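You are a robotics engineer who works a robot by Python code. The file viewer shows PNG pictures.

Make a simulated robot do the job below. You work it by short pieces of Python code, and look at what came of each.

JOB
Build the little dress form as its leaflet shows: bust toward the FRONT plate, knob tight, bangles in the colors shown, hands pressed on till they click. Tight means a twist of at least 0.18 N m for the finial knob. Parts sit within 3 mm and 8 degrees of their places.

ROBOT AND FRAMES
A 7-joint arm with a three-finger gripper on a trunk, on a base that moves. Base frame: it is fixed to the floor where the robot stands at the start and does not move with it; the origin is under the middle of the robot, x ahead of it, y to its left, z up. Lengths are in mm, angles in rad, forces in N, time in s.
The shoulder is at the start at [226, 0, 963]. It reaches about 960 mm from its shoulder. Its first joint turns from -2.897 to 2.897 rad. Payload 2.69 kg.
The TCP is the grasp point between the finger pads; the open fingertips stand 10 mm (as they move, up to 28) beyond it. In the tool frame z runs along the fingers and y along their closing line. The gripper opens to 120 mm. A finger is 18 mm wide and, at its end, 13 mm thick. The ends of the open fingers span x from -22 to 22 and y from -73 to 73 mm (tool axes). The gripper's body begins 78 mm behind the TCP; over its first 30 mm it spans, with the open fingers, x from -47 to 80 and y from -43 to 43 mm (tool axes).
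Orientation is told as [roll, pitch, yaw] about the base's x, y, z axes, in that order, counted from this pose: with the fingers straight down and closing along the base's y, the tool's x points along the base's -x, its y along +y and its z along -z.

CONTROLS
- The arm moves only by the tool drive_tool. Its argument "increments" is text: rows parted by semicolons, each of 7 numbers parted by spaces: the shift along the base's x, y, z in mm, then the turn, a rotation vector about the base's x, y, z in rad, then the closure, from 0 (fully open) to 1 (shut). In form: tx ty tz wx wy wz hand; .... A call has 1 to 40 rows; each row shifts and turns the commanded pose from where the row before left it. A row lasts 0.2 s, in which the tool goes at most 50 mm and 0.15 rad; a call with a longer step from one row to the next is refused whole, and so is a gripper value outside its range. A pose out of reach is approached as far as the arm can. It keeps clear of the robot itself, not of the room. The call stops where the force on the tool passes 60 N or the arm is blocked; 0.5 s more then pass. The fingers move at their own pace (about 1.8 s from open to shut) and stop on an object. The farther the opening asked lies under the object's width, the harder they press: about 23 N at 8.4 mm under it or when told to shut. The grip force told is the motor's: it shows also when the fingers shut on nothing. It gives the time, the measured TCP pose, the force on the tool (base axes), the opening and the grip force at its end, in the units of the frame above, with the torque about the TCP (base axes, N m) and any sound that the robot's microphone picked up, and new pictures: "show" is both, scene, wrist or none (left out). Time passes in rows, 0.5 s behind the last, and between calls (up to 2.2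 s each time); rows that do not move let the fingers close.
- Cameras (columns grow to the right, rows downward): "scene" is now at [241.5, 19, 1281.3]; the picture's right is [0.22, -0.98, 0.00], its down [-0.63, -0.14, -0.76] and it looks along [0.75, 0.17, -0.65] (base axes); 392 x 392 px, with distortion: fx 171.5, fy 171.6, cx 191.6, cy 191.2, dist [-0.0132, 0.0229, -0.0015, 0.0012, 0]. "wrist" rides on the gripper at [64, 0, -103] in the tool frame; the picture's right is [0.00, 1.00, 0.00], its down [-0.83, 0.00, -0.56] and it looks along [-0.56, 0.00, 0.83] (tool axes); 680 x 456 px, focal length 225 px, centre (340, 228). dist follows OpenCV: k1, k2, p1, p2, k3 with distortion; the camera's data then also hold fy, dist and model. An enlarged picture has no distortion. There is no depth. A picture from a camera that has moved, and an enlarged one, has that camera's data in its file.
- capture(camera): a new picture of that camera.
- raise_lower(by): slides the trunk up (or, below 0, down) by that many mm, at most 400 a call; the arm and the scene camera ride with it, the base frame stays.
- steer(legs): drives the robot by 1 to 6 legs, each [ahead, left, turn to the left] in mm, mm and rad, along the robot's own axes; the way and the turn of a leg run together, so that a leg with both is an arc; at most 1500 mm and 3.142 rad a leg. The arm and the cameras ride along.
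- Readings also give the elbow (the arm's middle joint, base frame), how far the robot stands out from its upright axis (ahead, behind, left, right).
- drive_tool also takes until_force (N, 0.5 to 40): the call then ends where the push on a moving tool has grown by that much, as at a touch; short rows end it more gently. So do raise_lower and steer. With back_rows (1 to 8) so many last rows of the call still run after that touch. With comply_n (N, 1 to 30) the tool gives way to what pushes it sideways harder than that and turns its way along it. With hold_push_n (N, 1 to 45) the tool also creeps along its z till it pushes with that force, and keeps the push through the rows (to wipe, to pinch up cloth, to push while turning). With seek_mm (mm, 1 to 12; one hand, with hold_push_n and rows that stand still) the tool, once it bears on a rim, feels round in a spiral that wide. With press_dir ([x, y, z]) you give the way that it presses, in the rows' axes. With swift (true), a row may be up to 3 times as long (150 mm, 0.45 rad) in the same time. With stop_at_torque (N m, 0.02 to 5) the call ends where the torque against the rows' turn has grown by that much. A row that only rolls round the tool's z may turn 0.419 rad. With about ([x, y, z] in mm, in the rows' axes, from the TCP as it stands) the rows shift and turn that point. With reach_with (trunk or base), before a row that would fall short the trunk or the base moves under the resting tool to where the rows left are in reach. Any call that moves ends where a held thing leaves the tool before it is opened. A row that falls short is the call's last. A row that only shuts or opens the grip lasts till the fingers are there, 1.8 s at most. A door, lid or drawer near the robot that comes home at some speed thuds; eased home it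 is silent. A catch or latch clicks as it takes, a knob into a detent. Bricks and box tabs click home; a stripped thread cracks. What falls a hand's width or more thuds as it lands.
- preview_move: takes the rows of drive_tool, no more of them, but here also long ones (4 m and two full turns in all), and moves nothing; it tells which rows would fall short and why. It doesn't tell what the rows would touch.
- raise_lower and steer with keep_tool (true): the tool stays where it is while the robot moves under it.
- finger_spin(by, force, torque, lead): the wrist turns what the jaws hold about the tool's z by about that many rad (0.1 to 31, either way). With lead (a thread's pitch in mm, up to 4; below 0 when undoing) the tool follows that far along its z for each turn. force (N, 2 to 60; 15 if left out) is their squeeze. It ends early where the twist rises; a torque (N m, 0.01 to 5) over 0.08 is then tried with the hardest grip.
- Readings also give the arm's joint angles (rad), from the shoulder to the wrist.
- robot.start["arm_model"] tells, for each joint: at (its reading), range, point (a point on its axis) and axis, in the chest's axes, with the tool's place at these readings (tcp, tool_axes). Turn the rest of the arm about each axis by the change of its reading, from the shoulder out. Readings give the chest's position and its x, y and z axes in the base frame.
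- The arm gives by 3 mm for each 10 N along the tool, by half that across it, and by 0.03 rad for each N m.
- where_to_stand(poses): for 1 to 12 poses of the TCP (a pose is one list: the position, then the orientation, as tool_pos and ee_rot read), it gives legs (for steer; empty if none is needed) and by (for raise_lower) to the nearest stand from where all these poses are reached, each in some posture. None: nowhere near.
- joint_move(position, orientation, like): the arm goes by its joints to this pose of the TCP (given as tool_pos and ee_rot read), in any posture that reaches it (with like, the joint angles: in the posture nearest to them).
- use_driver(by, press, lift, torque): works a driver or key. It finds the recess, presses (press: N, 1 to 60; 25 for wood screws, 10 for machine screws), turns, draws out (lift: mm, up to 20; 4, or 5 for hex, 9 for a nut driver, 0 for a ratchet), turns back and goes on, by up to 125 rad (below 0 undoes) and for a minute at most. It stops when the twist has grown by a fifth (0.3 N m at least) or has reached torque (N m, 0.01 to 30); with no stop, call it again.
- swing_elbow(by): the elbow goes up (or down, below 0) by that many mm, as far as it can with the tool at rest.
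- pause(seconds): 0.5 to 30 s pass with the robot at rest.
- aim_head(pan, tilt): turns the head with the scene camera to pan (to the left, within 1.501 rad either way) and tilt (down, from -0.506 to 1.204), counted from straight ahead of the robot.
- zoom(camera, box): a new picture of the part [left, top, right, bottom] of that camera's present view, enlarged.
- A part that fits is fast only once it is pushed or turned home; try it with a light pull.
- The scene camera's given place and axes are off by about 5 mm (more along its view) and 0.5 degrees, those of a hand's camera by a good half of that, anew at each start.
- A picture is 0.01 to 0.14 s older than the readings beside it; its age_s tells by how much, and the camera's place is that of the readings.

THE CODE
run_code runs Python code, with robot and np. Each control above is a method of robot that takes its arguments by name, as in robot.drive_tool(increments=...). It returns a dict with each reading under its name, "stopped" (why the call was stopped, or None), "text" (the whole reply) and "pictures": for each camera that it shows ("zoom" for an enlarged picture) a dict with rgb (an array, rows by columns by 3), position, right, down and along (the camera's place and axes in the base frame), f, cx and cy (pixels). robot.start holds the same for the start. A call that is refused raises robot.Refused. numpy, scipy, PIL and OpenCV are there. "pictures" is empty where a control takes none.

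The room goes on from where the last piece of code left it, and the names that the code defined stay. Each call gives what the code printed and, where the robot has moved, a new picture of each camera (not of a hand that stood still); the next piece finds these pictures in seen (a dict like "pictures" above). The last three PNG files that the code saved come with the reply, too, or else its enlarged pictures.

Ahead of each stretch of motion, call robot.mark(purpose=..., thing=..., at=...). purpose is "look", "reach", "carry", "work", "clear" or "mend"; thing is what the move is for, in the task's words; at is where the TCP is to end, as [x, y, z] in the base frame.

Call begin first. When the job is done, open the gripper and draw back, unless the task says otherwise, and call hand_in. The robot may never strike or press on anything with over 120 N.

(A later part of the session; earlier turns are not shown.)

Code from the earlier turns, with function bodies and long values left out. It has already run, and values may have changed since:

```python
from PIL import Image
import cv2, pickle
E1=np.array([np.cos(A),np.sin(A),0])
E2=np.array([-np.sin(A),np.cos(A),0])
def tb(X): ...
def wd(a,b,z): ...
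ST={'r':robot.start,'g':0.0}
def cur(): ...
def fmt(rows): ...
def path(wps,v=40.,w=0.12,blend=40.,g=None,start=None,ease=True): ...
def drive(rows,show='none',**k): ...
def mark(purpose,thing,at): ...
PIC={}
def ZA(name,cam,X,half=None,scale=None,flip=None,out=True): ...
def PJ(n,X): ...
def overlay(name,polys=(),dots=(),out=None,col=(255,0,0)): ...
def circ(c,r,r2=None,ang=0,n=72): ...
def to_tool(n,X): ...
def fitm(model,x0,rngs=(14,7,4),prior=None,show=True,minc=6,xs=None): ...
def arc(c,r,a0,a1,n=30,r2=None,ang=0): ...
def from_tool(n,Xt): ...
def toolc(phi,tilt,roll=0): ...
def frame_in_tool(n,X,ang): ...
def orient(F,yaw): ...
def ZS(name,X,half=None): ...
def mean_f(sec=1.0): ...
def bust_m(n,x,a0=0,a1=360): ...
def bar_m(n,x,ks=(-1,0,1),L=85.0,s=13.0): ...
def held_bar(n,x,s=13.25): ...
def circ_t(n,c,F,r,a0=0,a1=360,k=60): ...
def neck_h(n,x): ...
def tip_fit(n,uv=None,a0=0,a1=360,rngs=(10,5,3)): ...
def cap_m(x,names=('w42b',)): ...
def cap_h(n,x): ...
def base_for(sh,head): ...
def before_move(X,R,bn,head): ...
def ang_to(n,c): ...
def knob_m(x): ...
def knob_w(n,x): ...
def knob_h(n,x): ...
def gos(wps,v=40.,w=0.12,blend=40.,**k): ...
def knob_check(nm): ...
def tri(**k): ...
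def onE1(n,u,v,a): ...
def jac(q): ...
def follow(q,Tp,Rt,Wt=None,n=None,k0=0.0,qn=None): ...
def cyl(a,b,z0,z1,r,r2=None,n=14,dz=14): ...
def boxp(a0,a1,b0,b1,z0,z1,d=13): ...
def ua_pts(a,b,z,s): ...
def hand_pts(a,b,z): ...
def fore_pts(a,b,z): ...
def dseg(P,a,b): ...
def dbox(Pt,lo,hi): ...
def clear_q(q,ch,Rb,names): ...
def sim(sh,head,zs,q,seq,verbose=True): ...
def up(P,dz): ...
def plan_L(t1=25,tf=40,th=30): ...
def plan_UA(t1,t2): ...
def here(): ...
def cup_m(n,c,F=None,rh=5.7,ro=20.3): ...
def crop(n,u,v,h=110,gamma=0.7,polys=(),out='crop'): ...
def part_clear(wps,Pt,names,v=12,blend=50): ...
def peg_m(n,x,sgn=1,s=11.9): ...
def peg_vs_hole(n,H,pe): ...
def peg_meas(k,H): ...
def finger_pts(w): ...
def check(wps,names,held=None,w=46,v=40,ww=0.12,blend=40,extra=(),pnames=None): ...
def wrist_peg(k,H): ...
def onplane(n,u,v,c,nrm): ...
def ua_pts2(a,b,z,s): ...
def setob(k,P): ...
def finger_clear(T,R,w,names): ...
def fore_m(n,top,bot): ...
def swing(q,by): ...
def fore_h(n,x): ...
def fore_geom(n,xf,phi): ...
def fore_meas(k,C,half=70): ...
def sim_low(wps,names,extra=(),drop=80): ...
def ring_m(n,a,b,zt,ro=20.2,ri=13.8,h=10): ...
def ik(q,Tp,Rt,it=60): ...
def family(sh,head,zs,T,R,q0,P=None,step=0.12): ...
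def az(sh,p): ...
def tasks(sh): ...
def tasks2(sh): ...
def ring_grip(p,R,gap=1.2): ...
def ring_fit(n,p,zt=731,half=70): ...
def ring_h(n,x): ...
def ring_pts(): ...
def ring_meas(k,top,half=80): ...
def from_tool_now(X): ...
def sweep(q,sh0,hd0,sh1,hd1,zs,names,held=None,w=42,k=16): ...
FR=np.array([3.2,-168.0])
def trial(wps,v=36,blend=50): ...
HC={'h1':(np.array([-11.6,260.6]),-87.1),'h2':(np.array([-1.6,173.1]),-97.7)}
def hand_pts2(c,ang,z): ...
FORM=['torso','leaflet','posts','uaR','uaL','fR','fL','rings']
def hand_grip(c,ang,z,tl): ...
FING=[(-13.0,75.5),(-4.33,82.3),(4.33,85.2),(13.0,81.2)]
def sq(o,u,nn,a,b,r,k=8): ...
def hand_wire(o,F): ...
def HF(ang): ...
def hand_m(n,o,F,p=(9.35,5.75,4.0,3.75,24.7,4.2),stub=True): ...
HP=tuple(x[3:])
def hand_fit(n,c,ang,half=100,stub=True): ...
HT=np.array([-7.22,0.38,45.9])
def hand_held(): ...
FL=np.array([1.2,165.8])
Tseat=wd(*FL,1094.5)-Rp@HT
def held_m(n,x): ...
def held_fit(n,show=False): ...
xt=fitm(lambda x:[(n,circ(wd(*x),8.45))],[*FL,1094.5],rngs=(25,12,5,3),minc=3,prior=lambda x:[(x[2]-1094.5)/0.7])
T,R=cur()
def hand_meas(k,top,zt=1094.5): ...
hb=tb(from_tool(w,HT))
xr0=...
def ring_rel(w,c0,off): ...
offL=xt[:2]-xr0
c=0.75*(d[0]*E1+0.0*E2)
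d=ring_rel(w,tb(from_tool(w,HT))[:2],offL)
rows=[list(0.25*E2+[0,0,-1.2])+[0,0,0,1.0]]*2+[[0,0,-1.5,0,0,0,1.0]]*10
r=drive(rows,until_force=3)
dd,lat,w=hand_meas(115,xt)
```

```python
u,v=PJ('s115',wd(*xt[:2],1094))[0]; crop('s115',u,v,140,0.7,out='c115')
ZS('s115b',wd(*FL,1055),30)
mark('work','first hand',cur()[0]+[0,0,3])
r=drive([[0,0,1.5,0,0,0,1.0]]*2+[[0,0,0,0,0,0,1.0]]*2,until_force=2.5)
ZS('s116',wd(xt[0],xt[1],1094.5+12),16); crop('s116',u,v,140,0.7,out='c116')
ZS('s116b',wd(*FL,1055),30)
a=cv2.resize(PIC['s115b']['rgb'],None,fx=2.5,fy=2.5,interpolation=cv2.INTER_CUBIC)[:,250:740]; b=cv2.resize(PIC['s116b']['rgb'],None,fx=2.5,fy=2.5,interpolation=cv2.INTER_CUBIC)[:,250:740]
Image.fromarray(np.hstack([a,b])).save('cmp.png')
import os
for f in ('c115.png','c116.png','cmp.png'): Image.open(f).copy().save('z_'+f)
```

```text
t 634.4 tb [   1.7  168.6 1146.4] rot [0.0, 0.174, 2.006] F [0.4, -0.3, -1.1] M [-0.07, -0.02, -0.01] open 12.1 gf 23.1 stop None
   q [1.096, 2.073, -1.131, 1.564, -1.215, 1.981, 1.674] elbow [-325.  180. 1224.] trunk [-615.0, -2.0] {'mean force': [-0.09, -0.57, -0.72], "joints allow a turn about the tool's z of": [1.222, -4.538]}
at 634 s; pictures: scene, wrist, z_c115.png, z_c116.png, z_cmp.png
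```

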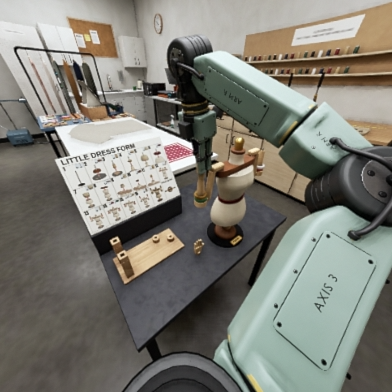

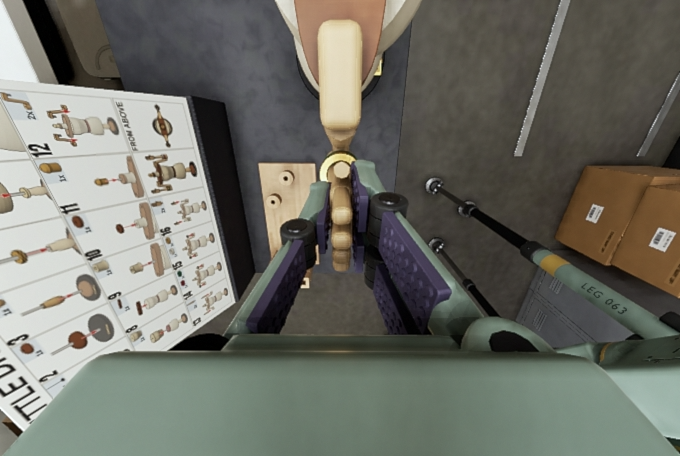

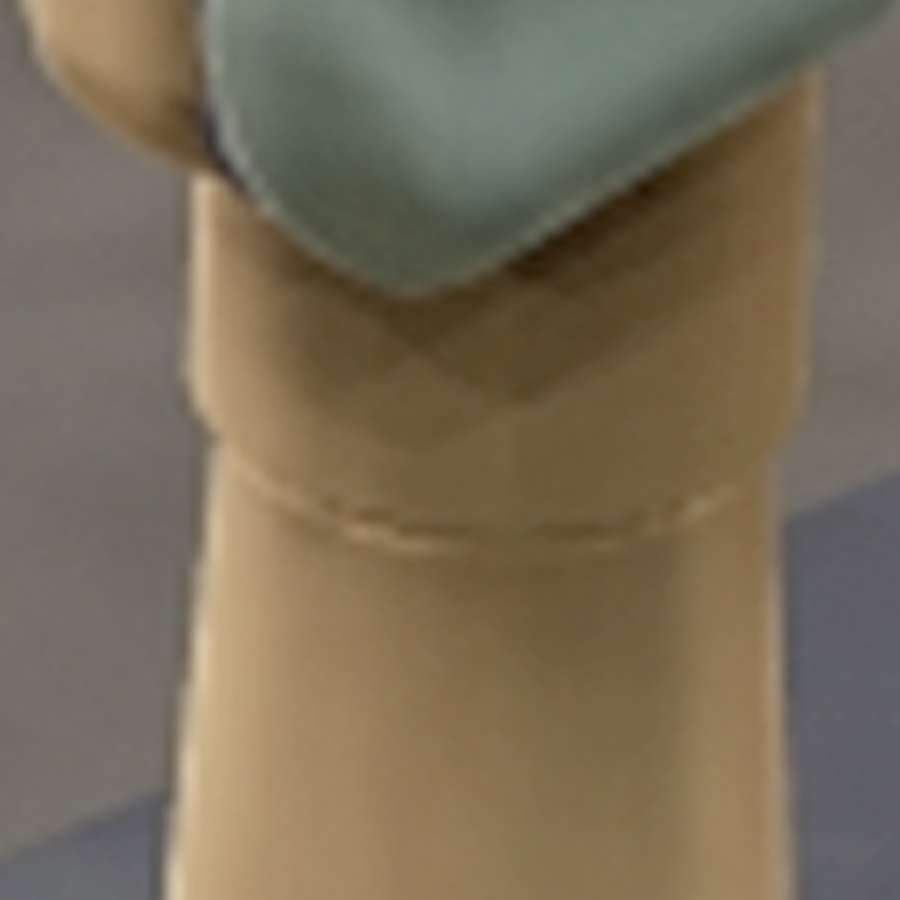

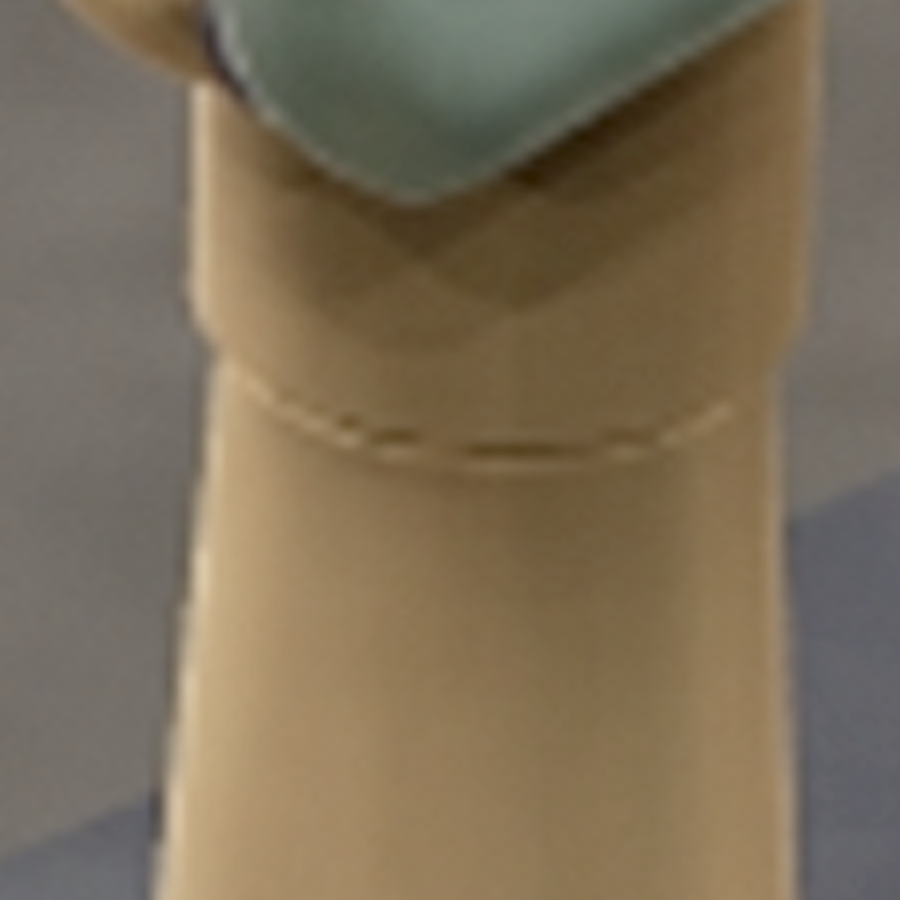

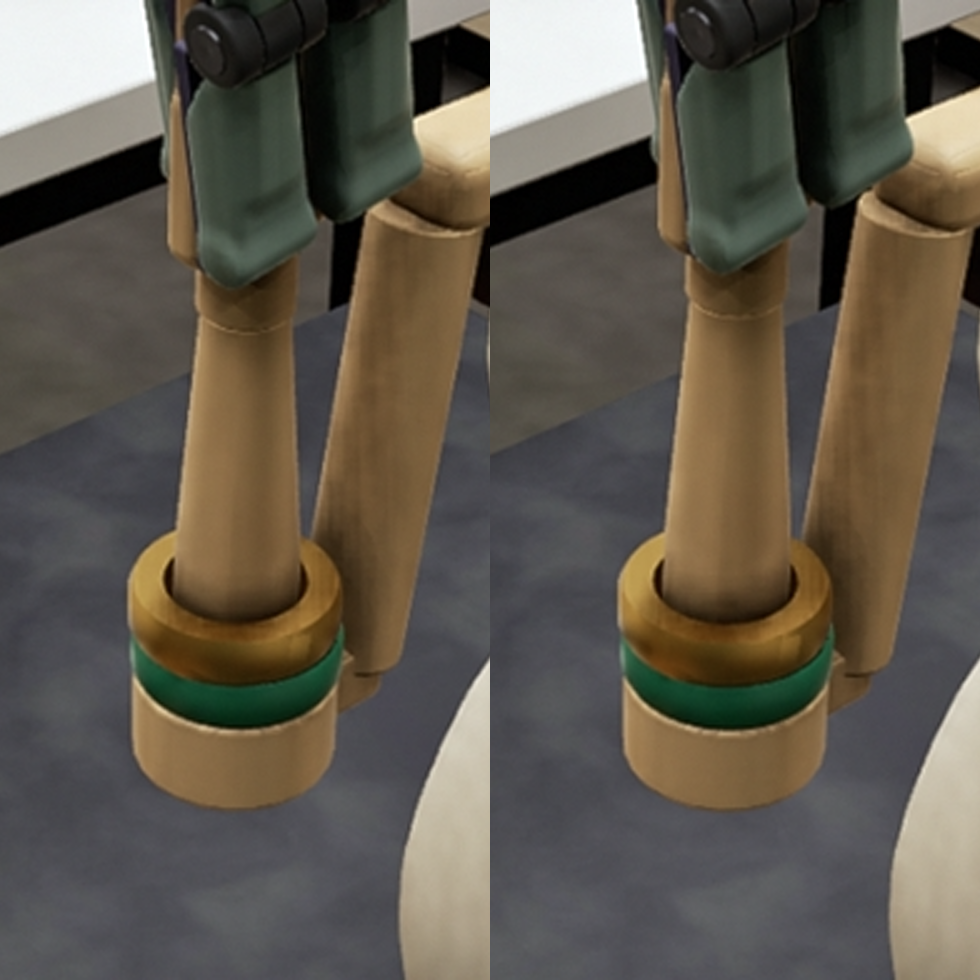

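```python
mark('work','first hand',Tseat)
r=drive([[0,0,-1.5,0,0,0,1.0]]*6,until_force=4)
ZS('s117',wd(xt[0],xt[1],1094.5+12),16); crop('s117',u,v,140,0.7,out='c117')
print(mean_f.__doc__, ST['r']['force'])
setob('hL',hand_pts2(FL,-90,1095))
sh_,hd,zs,q=here(); T,R=cur()
Tg2,Rg2=hand_grip(*HC['h2'],720.4,37); print(tb(Tg2))
NB=FORM+['hL','h2']
Tpre=Tg2-Rg2[:,2]*85
wps=[(T+E2*62+[0,0,4],None,0.66),(wd(5,305,1040),toolc(-92,18),0.66),(wd(8,300,900),Rg2,0.66),(Tpre,Rg2,0.68)]
check(wps,NB,w=40,v=36,blend=40,extra=[(Tg2,Rg2)])
qq,_=sim(sh_,hd,zs,q,[('w%d'%i,[(w_[0],w_[1] if w_[1] is not None else R)],NB) for i,w_ in enumerate(wps)]+[('grip',[(Tg2,Rg2)],FORM+['hL'])])
sim_low(wps,NB,extra=[(Tg2,Rg2)],drop=60)
print(robot.preview_move(increments=fmt(path(wps+[(Tg2,Rg2)],36)))['text'])
```

```text
t 636.1 tb [   0.4  168.6 1141.4] rot [0.001, 0.172, 2.004] F [-0.9, 0.4, -1.0] M [-0.01, 0.0, -0.03] open 12.1 gf 22.7 stop stopped in row 6: the force on the tool changed by as much as was asked; the commanded pose now lies on the row's line, as far along as the tool got
   q [1.098, 2.068, -1.134, 1.571, -1.215, 1.976, 1.677] elbow [-326.  180. 1224.] trunk [-615.0, -2.0] {"joints allow a turn about the tool's z of": [1.222, -4.538], 'stopped in row 6': "the force on the tool changed by as much as was asked; the commanded pose now lies on the row's line, as far along as the tool got"}
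None [-0.9, 0.4, -1.0]
[ -0.632 180.257 766.484]
  path      err    0 arm   40 fore/rings    hand   44 cam/hL        [ 0.85  1.92 -2.04  2.13 -1.93  1.5   2.51] elbow [-243.  161. 1147.]
  fingers [13, 13, 13, 15, 15, 21, 28, 35, 43, 51, 59, 68, 71, 74, 77, 81, 85, 87, 89, 91, 91, 92, 95, 99, 103, 108, 113, 116, 119, 112, 101, 89, 78, 66, 55, 44, 37, 35]
  every row is in reach
  w0        err    0 arm  124 fore/hL       hand   48 body/hL       [ 1.08  2.1  -1.09  1.69 -1.12  1.97  1.85] elbow [-322.  189. 1236.]
  w1        err    0 arm  121 fore/hL       hand   44 cam/hL        [ 1.02  2.11 -1.22  2.05 -1.19  1.79  2.2 ] elbow [-300.  189. 1233.]
  w2        err    0 arm  102 fore/hL       hand   78 cam/hL        [ 0.74  2.11 -1.69  2.24 -1.53  1.71  2.62] elbow [-215.  207. 1221.]
  w3        err    0 arm   71 fore/hL       hand   49 cam/uaL       [ 0.82  2.02 -1.87  2.2  -1.75  1.6   2.54] elbow [-235.  180. 1186.]
  grip      err    0 arm   40 fore/rings    hand   49 cam/uaL       [ 0.85  1.92 -2.04  2.13 -1.93  1.5   2.51] elbow [-243.  161. 1147.]
  elbow 60 lower: [(124, 'fore/hL'), (98, 'fore/hL'), (86, 'fore/hL'), (66, 'fore/rings'), (39, 'fore/rings')]
every row is in reach
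at 636 s; pictures: scene, wrist, s117.png, c117.png
```

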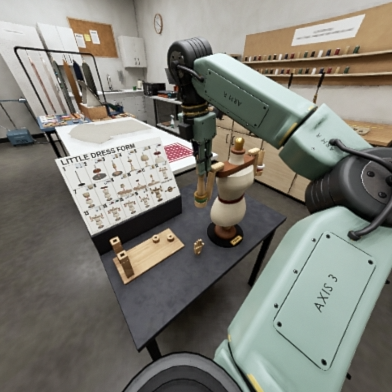

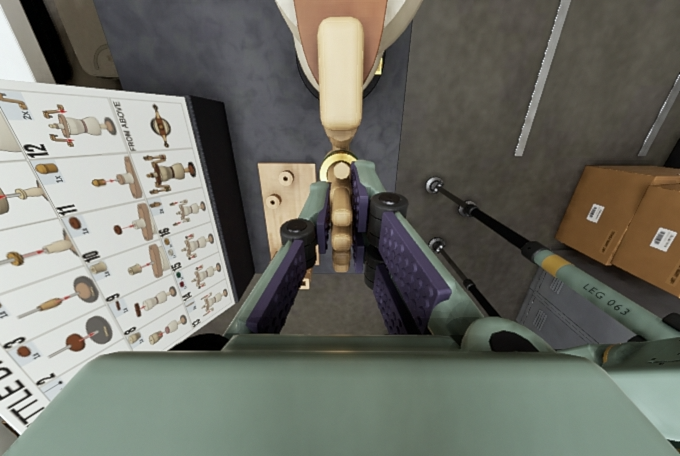

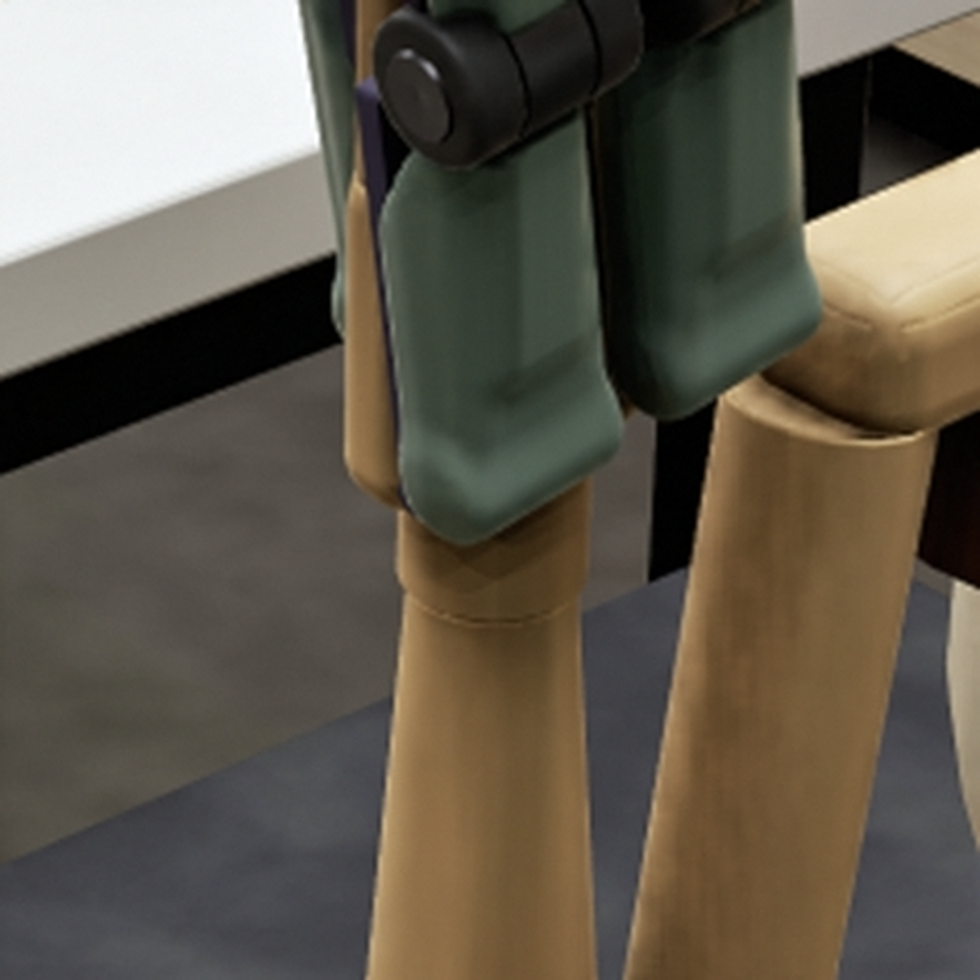

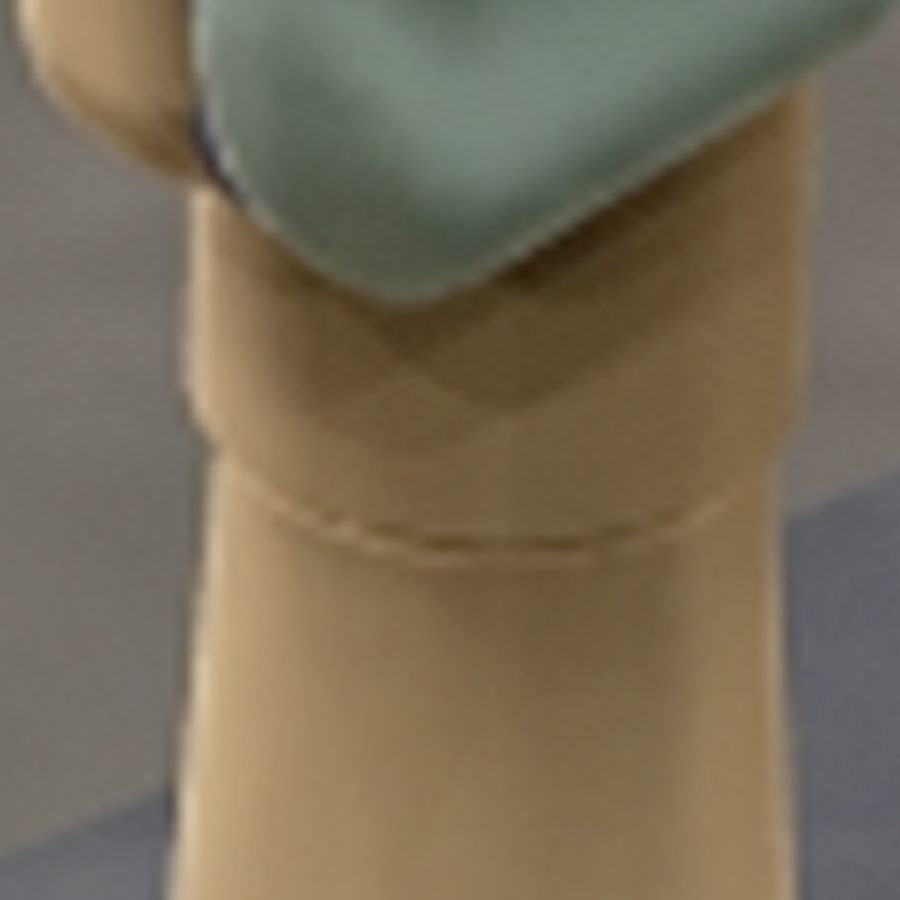

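```python
mark('clear','first hand',wps[0][0])
r=drive([[0,0,0,0,0,0,0.66]]); assert r['opening']>36
ZS('s118',wd(xt[0],xt[1],1094.5+12),16)
w='w118'; ZA(w,'wrist',wd(*FL,1150),100,flip=False,out=False)
xl=fitm(lambda x:hand_m(w,wd(x[0],x[1],x[3]),HF(x[2]),HP,True),[*FL,-90,1095],rngs=(25,12,5,3),minc=3,prior=lambda x:[(x[3]-1095)/0.7])
```

```text
t 636.9 tb [   0.7  167.6 1143.1] rot [0.001, 0.172, 2.004] F [0.3, -0.4, -0.1] M [0.03, 0.04, -0.01] open 40.6 gf 0.0 stop None
   q [1.096, 2.07, -1.134, 1.569, -1.215, 1.976, 1.676] elbow [-325.  184. 1224.] trunk [-615.0, -2.0] {'mean force': [0.21, -0.1, -0.34], "joints allow a turn about the tool's z of": [1.222, -4.538]}
fit [   0.72  165.45  -88.83 1097.85] sd [0.04 0.07 0.12 0.18] med res 0.89 n 42
at 637 s; pictures: scene, wrist, s118.png, w118.png
```

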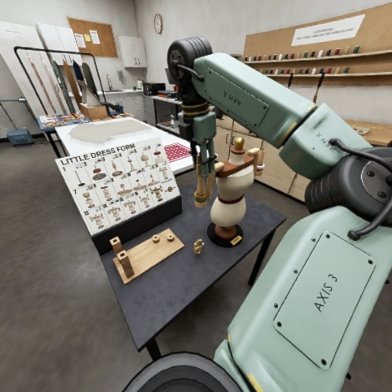

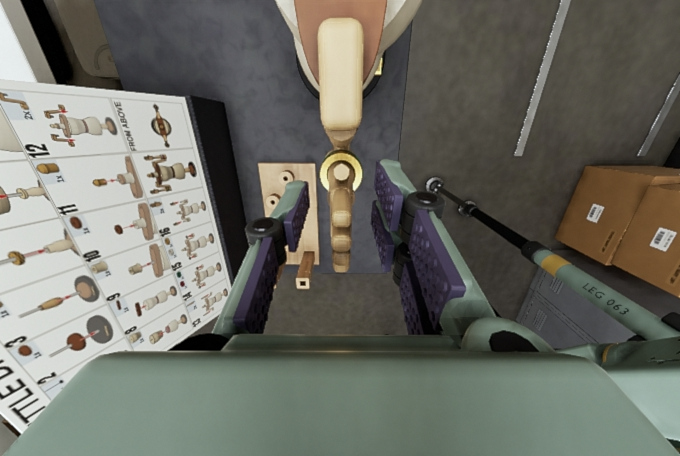

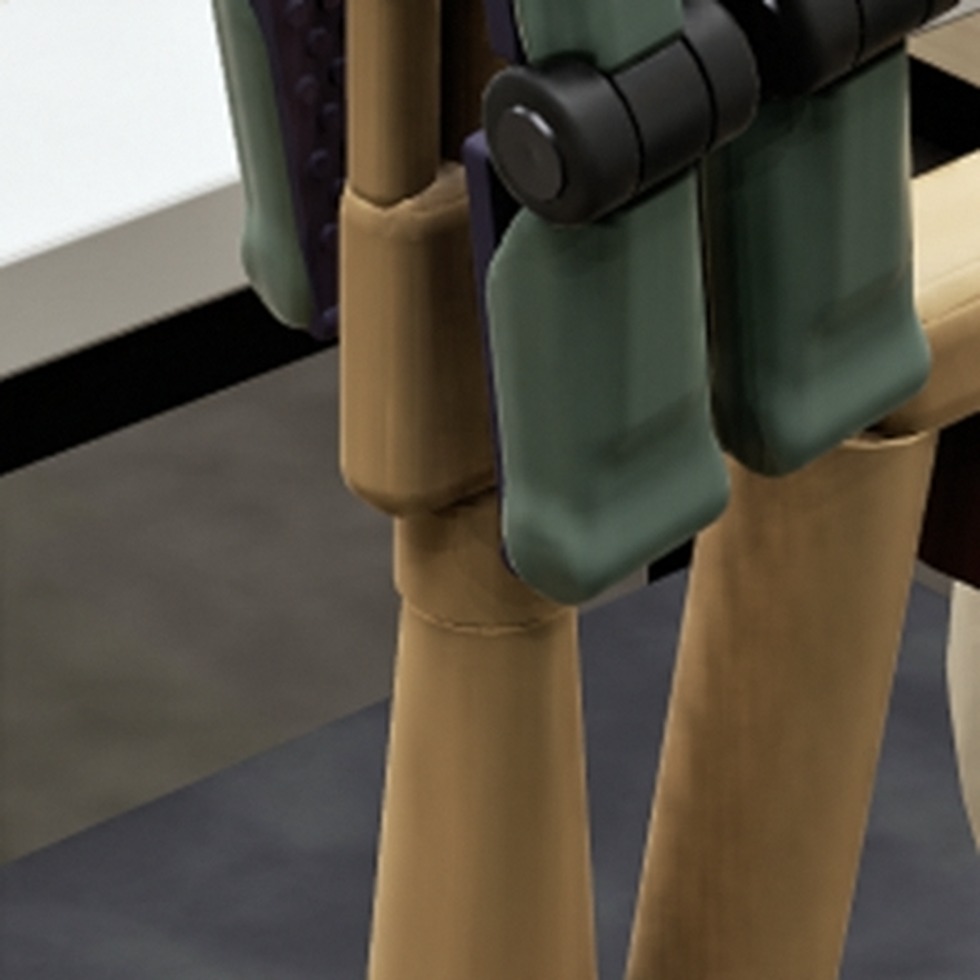

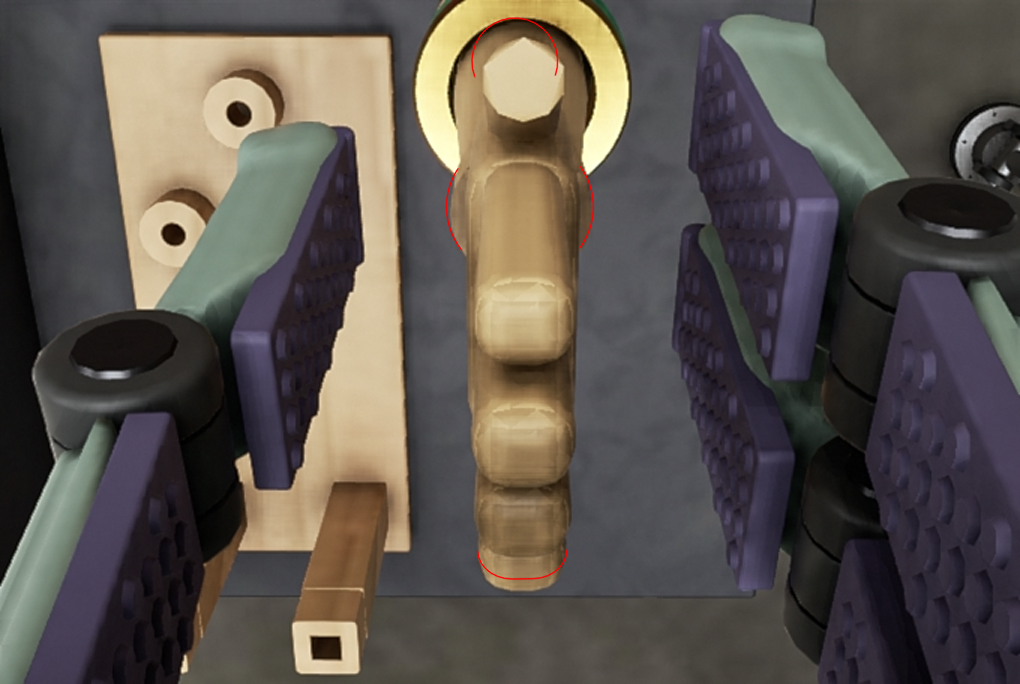

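```python
mark('reach','second hand',Tg2)
r=gos(wps,v=34,blend=40)
n='w119'; c,ang=HC['h2']; ZA(n,'wrist',wd(*c,775),70,flip=False,out=False); overlay(n,hand_wire(wd(*c,720.4),HF(ang)),out='w119o')
x=fitm(lambda x:hand_m(n,wd(x[0],x[1],720.4),HF(x[2]),HP),[*c,ang],rngs=(14,7,3),minc=3)
sh_,hd,zs,q=here(); sim(sh_,hd,zs,q,[('grip',[(Tg2,Rg2)],FORM+['hL'])])
ZS('s119',wd(*FR,1070),25)
```

```text
t 640.2 tb [  6.2 230.3 834.3] rot [0.004, 0.637, 1.873] F [0.0, 0.3, -0.2] M [0.01, 0.01, -0.02] open 38.3 gf 0.0 stop None
   q [0.84, 1.96, -1.827, 2.197, -1.772, 1.66, 2.522] elbow [-241.  169. 1167.] trunk [-615.0, -2.0] {"joints allow a turn about the tool's z of": [0.524, -5.411]}
fit [ -2.41 173.54 -95.93] sd [0.03 0.08 0.25] med res 0.34 n 40
  grip      err    0 arm   39 fore/rings    hand   48 cam/uaL       [ 0.88  1.87 -1.99  2.13 -1.96  1.56  2.49] elbow [-251.  154. 1129.]
at 640 s; pictures: scene, wrist, w119o.png, w119.png, s119.png
```

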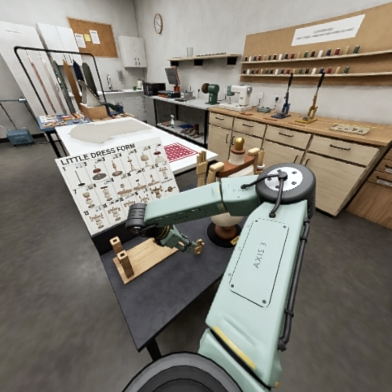

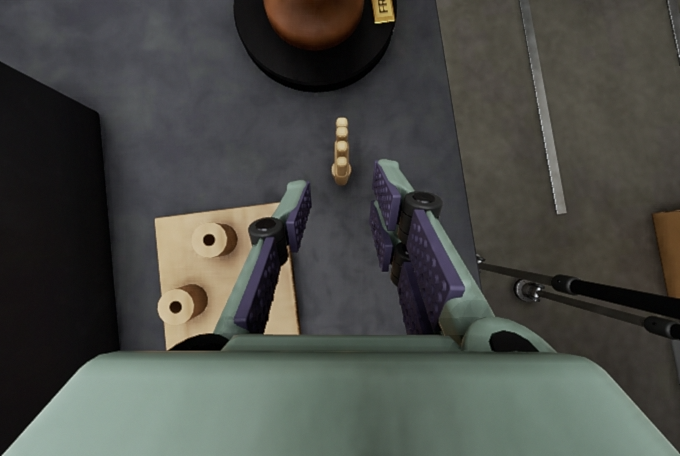

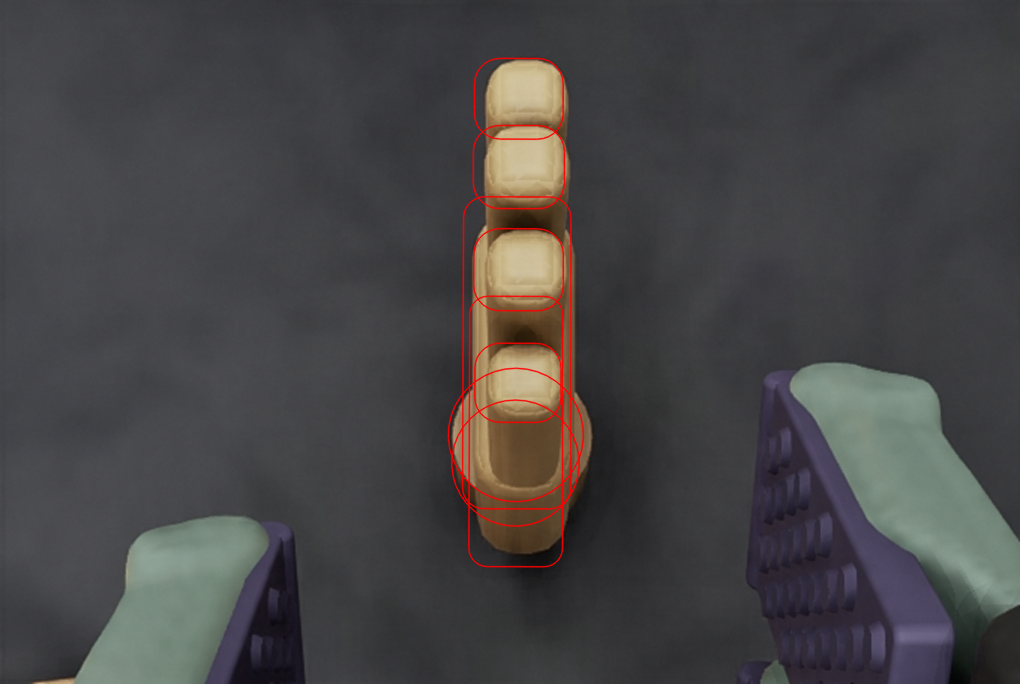

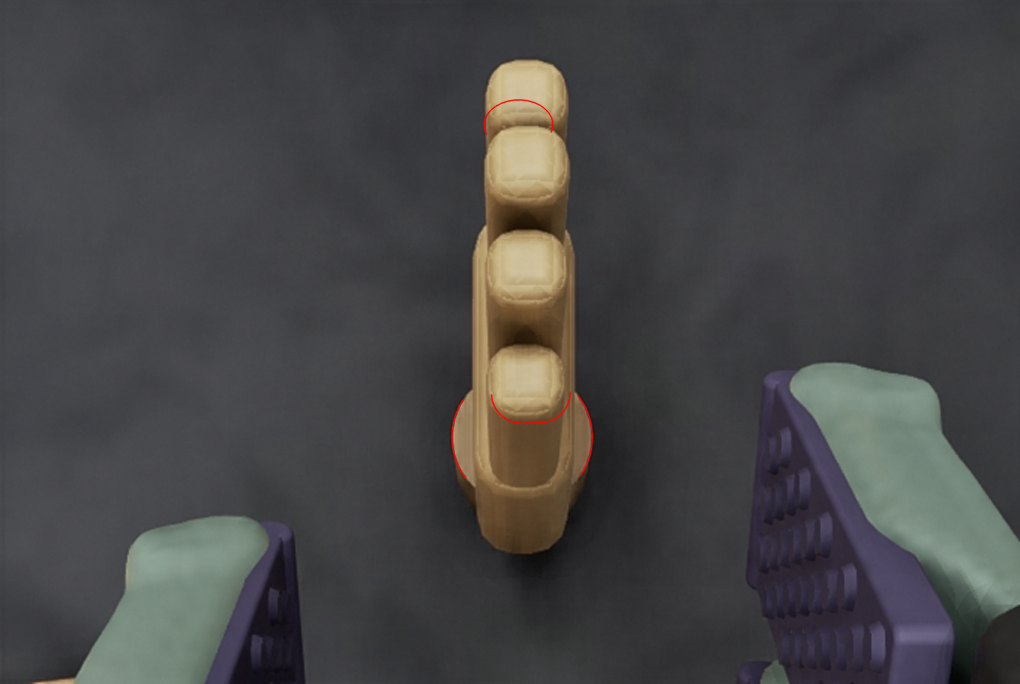

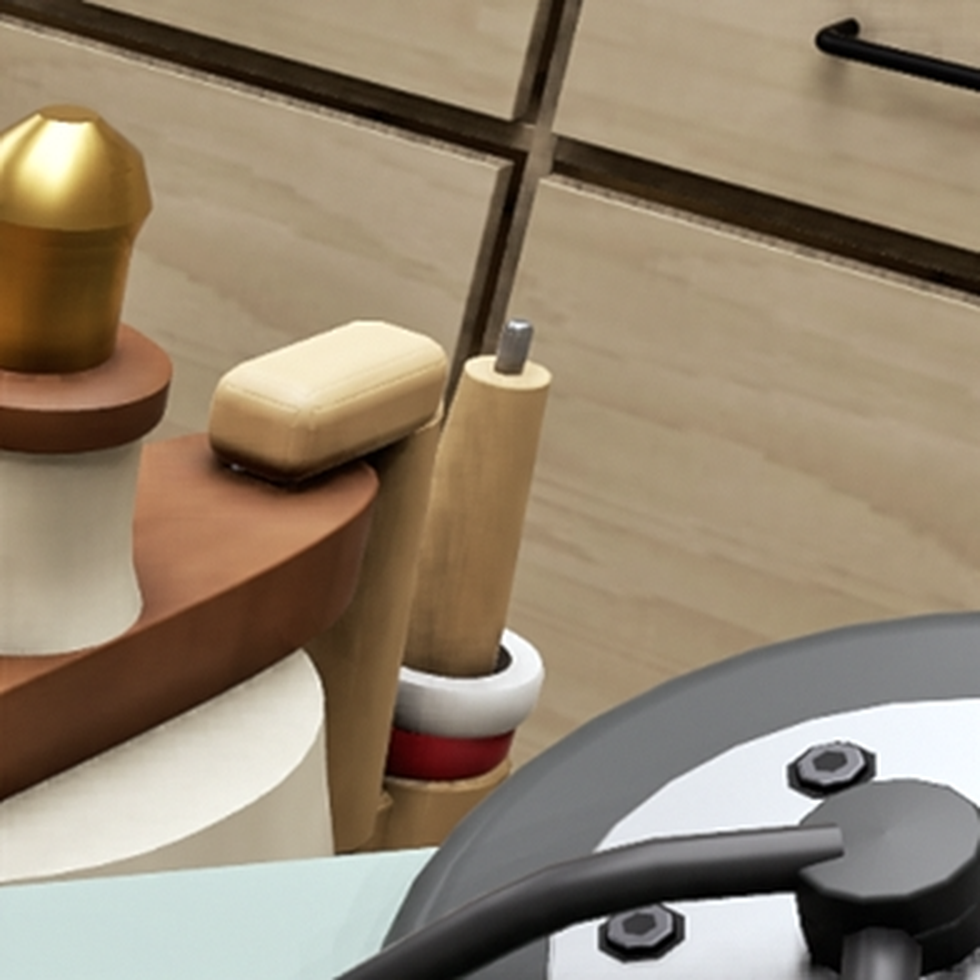

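```python
def hand_m2(n,o,F,stub=True,fw=(3.7,3.9,4.05,4.05)):
    u,nn,z=F.T; M=[]
    if stub: M+=[(n,np.array([o+z*13.3+9.54*(u*np.cos(t)+nn*np.sin(t)) for t in np.radians(np.linspace(a0,a0+70,14))])) for a0 in (55,235)]
    for (a,h),w_ in zip(FING,fw):
        S=sq(o+u*a+z*(h-3.0),u,nn,3.75,w_,3.0); M+=[(n,np.vstack([S[24:32],S[0:8]]))]
    return M
x=fitm(lambda x:hand_m2(n,wd(x[0],x[1],720.4),HF(x[2])),[*c,ang],rngs=(12,6,3),minc=3)
HC['h2']=(x[:2].copy(),x[2]); Rg2=toolc(x[2],37); T,R=cur()
pc=to_tool(n,wd(*x[:2],720.4+39.5)); Tg=T+R@pc-Rg2@np.array([0,0.4,12]); print(tb(Tg),tb(Tg2))
```

```text
fit [ -2.41 173.2  -98.47] sd [0.03 0.02 0.2 ] med res 0.54 n 84
[ -0.813 180.831 769.535] [ -0.632 180.257 766.484]
at 640 s; pictures: w119.png
```

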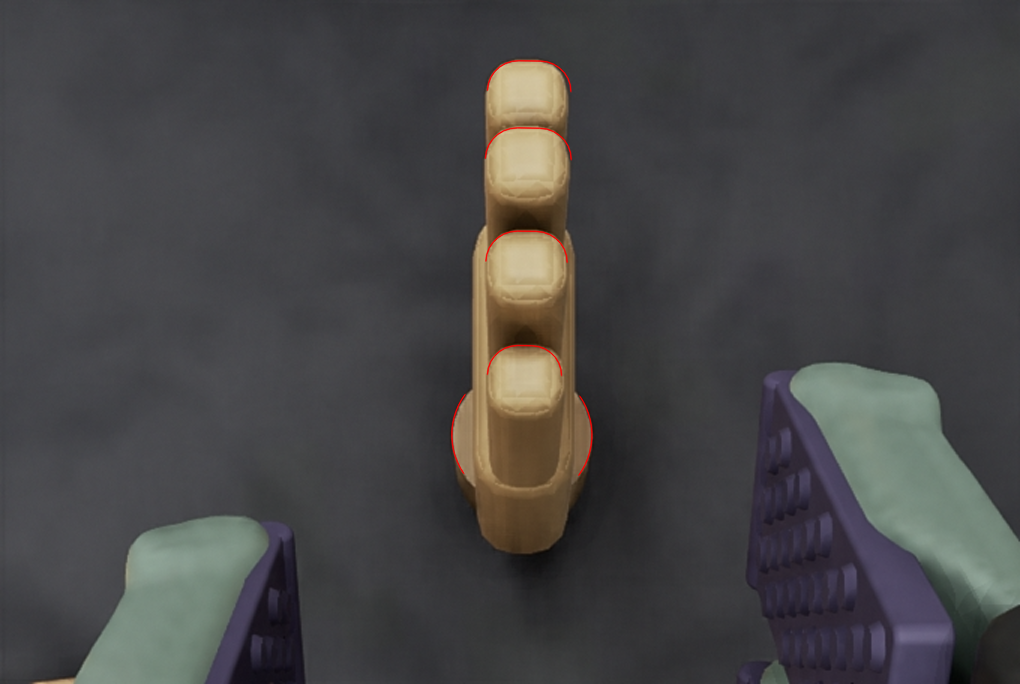

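```python
Rg2=toolc(-98,37)
r=gos([(Tg-Rg2[:,2]*45,Rg2,0.7),(Tg,Rg2,0.74)],v=20,until_force=3)
def hand_fit2(n,c,ang,half=100,stub=True):
    ZA(n,'wrist',wd(*c,775),half,flip=False,out=False)
    x=fitm(lambda x:hand_m2(n,wd(x[0],x[1],x[3]),HF(x[2]),stub),[*c,ang,720.4],rngs=(25,12,5,3),minc=3,prior=lambda x:[(x[3]-720.4)/0.7])
    o,F=frame_in_tool(n,wd(x[0],x[1],x[3]),x[2]); print('palm point in tool',(o+F[:,2]*39.5).round(2),'normal',F[:,1].round(3)); return x,o,F
x,o,F=hand_fit2('w120',*HC['h2'])
ZS('s120',wd(*HC['h2'][0],750),20); overlay('s120',hand_wire(wd(x[0],x[1],720.4),HF(x[2]))[-2:])
```

```text
t 643.9 tb [  0.8 181.  769.6] rot [-0.004, 0.655, 1.866] F [0.5, 0.1, 0.4] M [-0.03, 0.01, 0.02] open 31.2 gf 0.1 stop None
   q [0.869, 1.871, -1.991, 2.136, -1.958, 1.564, 2.499] elbow [-251.  154. 1131.] trunk [-615.0, -2.0] {"joints allow a turn about the tool's z of": [0.698, -5.585]}
fit [ -2.71 172.03 -97.86 719.74] sd [0.02 0.07 0.16 0.23] med res 0.58 n 85
palm point in tool [-0.1   1.05 12.94] normal [-0.001 -1.     0.003]
at 644 s; pictures: scene, wrist, w120.png, s120.png
```

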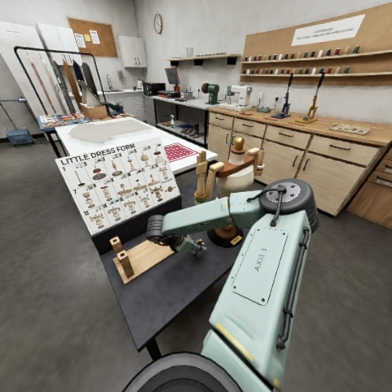

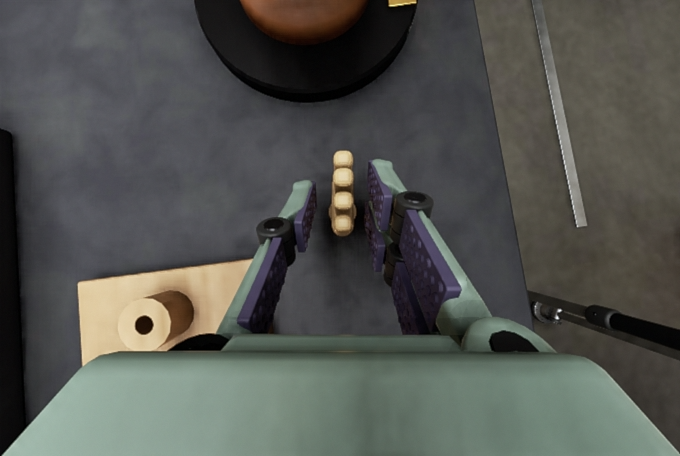

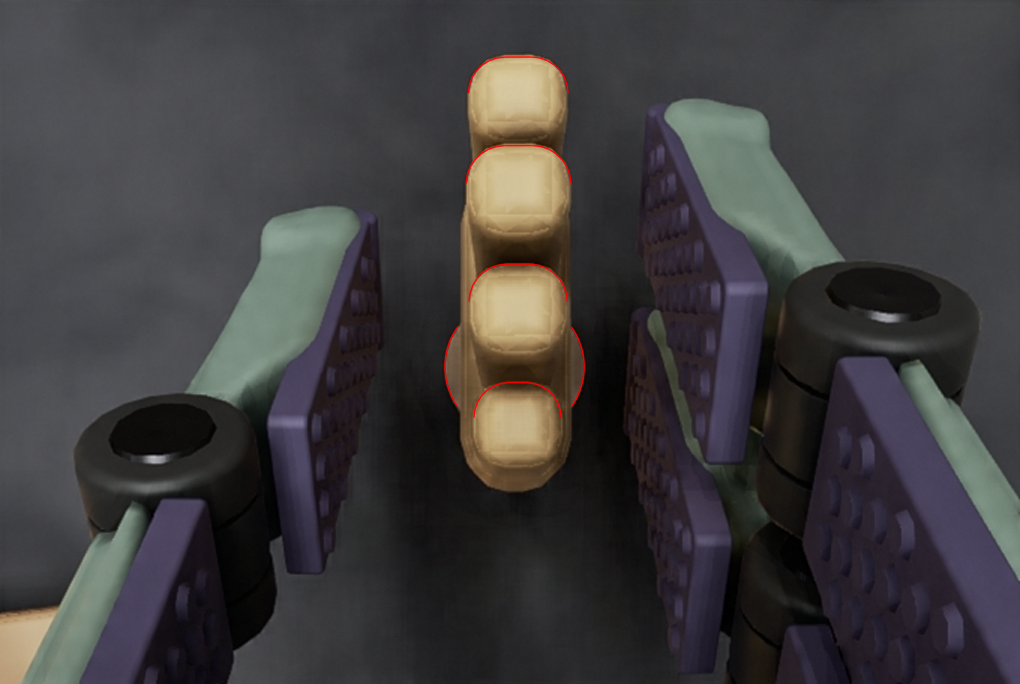

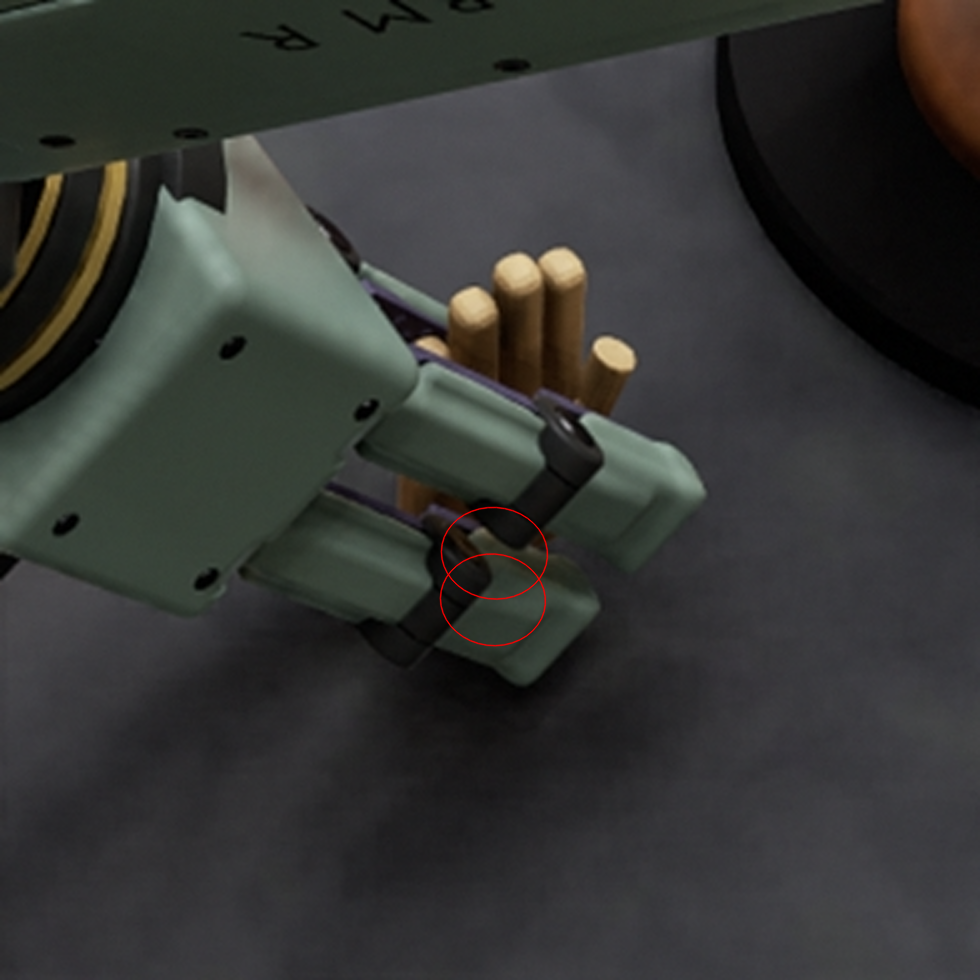

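```python
o_pre,F_pre,x_pre=o.copy(),F.copy(),x.copy()
r=drive([[0,0,0,0,0,0,1.0]])
x,o,F=hand_fit2('w121',x_pre[:2],x_pre[2],stub=False); print(o_pre,o)
HT=np.array([o_pre[0],o[1],o_pre[2]]); HFm=F.copy()
FR=np.array([3.3,-167.3]); Rp=orient(HFm,-90); T,R=cur(); sh_,hd,zs,q=here()
Tseat=wd(*FR,1094.5)-Rp@HT; print(tb(Tseat))
NB=FORM+['hL']
for via in ((-135,200,1040),):
    wps=[(T+[0,0,45]+E2*14,None),(wd(-25,262,875),None),(wd(-118,215,985),toolc(-70,25)),(wd(-128,-60,1120),toolc(-65,30)),(Tseat+[0,0,34]-E1*70-E2*0,Rp),(Tseat+[0,0,26]-E1*28,Rp)]
    check(wps,NB,held=hand_held(),w=12,v=36,blend=40,extra=[(Tseat+[0,0,18],Rp),(Tseat,Rp)])
    qq,_=sim(sh_,hd,zs,q,[('w%d'%i,[(w_[0],w_[1] if w_[1] is not None else R)],NB) for i,w_ in enumerate(wps)]+[('seat',[(Tseat+[0,0,18],Rp),(Tseat,Rp)],NB)])
    print(robot.preview_move(increments=fmt(path(wps+[(Tseat+[0,0,18],Rp),(Tseat-[0,0,12],Rp)],38)))['text'])
```

```text
t 644.9 tb [  0.8 181.1 769.6] rot [-0.004, 0.655, 1.866] F [-0.5, 0.1, 0.2] M [-0.04, 0.04, -0.01] open 11.9 gf 23.1 stop None
   q [0.869, 1.871, -1.991, 2.136, -1.96, 1.564, 2.499] elbow [-251.  154. 1131.] trunk [-615.0, -2.0] {'mean force': [-0.01, 0.17, 0.04], "joints allow a turn about the tool's z of": [0.698, -5.585]}
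fit [ -1.28 171.72 -98.54 719.59] sd [0.02 0.06 0.17 0.2 ] med res 0.67 n 60
palm point in tool [-0.04 -0.36 13.19] normal [ 0.009 -1.     0.01 ]
[-24.06    1.15   44.342] [-24.007  -0.262  44.583]
[   2.807 -159.524 1144.344]
  path      err    0 arm   48 fore/rings    hand   33 cam/uaL       [ 0.95  2.02 -1.46  0.89 -1.84  1.57  0.95] elbow [-276.  173. 1195.]
  fingers [82, 87, 96, 93, 93, 96, 102, 109, 115, 113, 110, 108, 106, 103, 99, 94, 89, 84, 81, 79, 78, 79, 80, 81, 81, 80, 79, 78, 77, 77, 78, 79, 81, 85, 78, 70, 64, 59, 53, 48, 45, 42, 39, 39, 38, 37, 40, 41, 46, 49, 53, 56, 59, 64, 67, 68, 65, 64, 64, 60, 59, 61, 61, 57, 50, 42, 39, 38]
  held [79, 83, 82, 84, 85, 88, 94, 102, 110, 108, 103, 98, 94, 89, 84, 78, 74, 70, 67, 66, 66, 68, 71, 74, 77, 78, 80, 82, 83, 85, 88, 91, 84, 77, 72, 67, 61, 57, 54, 51, 49, 49, 47, 47, 47, 50, 52, 53, 57, 58, 60, 61, 62, 64, 66, 68, 70, 66, 64, 64, 63, 61, 56, 49, 40, 29, 22, 20]
  every row is in reach
  w0        err    0 arm   48 fore/rings    hand   33 cam/uaL       [ 0.89  1.94 -1.89  2.17 -1.85  1.61  2.48] elbow [-255.  162. 1158.]
  w1        err    0 arm   71 fore/rings    hand   37 cam/uaL       [ 0.88  2.04 -1.7   2.33 -1.65  1.72  2.6 ] elbow [-255.  178. 1195.]
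  w2        err    0 arm  114 fore/hL       hand   49 cam/rings     [ 1.61  1.92 -1.1   2.45 -1.43  1.61  1.62] elbow [-493.  191. 1175.]
  w3        err    0 arm  115 fore/hL       hand   74 body/fL       [ 1.55  1.91 -1.14  1.59 -1.56  1.59  0.73] elbow [-476.  182. 1171.]
  w4        err    0 arm  126 fore/torso    hand   67 body/torso    [ 1.14  2.06 -1.38  1.01 -1.78  1.6   0.91] elbow [-336.  175. 1212.]
  w5        err    0 arm  101 fore/torso    hand   60 box/torso     [ 1.01  2.05 -1.42  0.9  -1.81  1.59  0.92] elbow [-295.  176. 1208.]
  seat      err    0 arm   69 fore/torso    hand   44 box/torso     [ 0.95  2.02 -1.46  0.89 -1.84  1.57  0.95] elbow [-276.  173. 1195.]
every row is in reach
at 645 s; pictures: scene, wrist, w121.png
```

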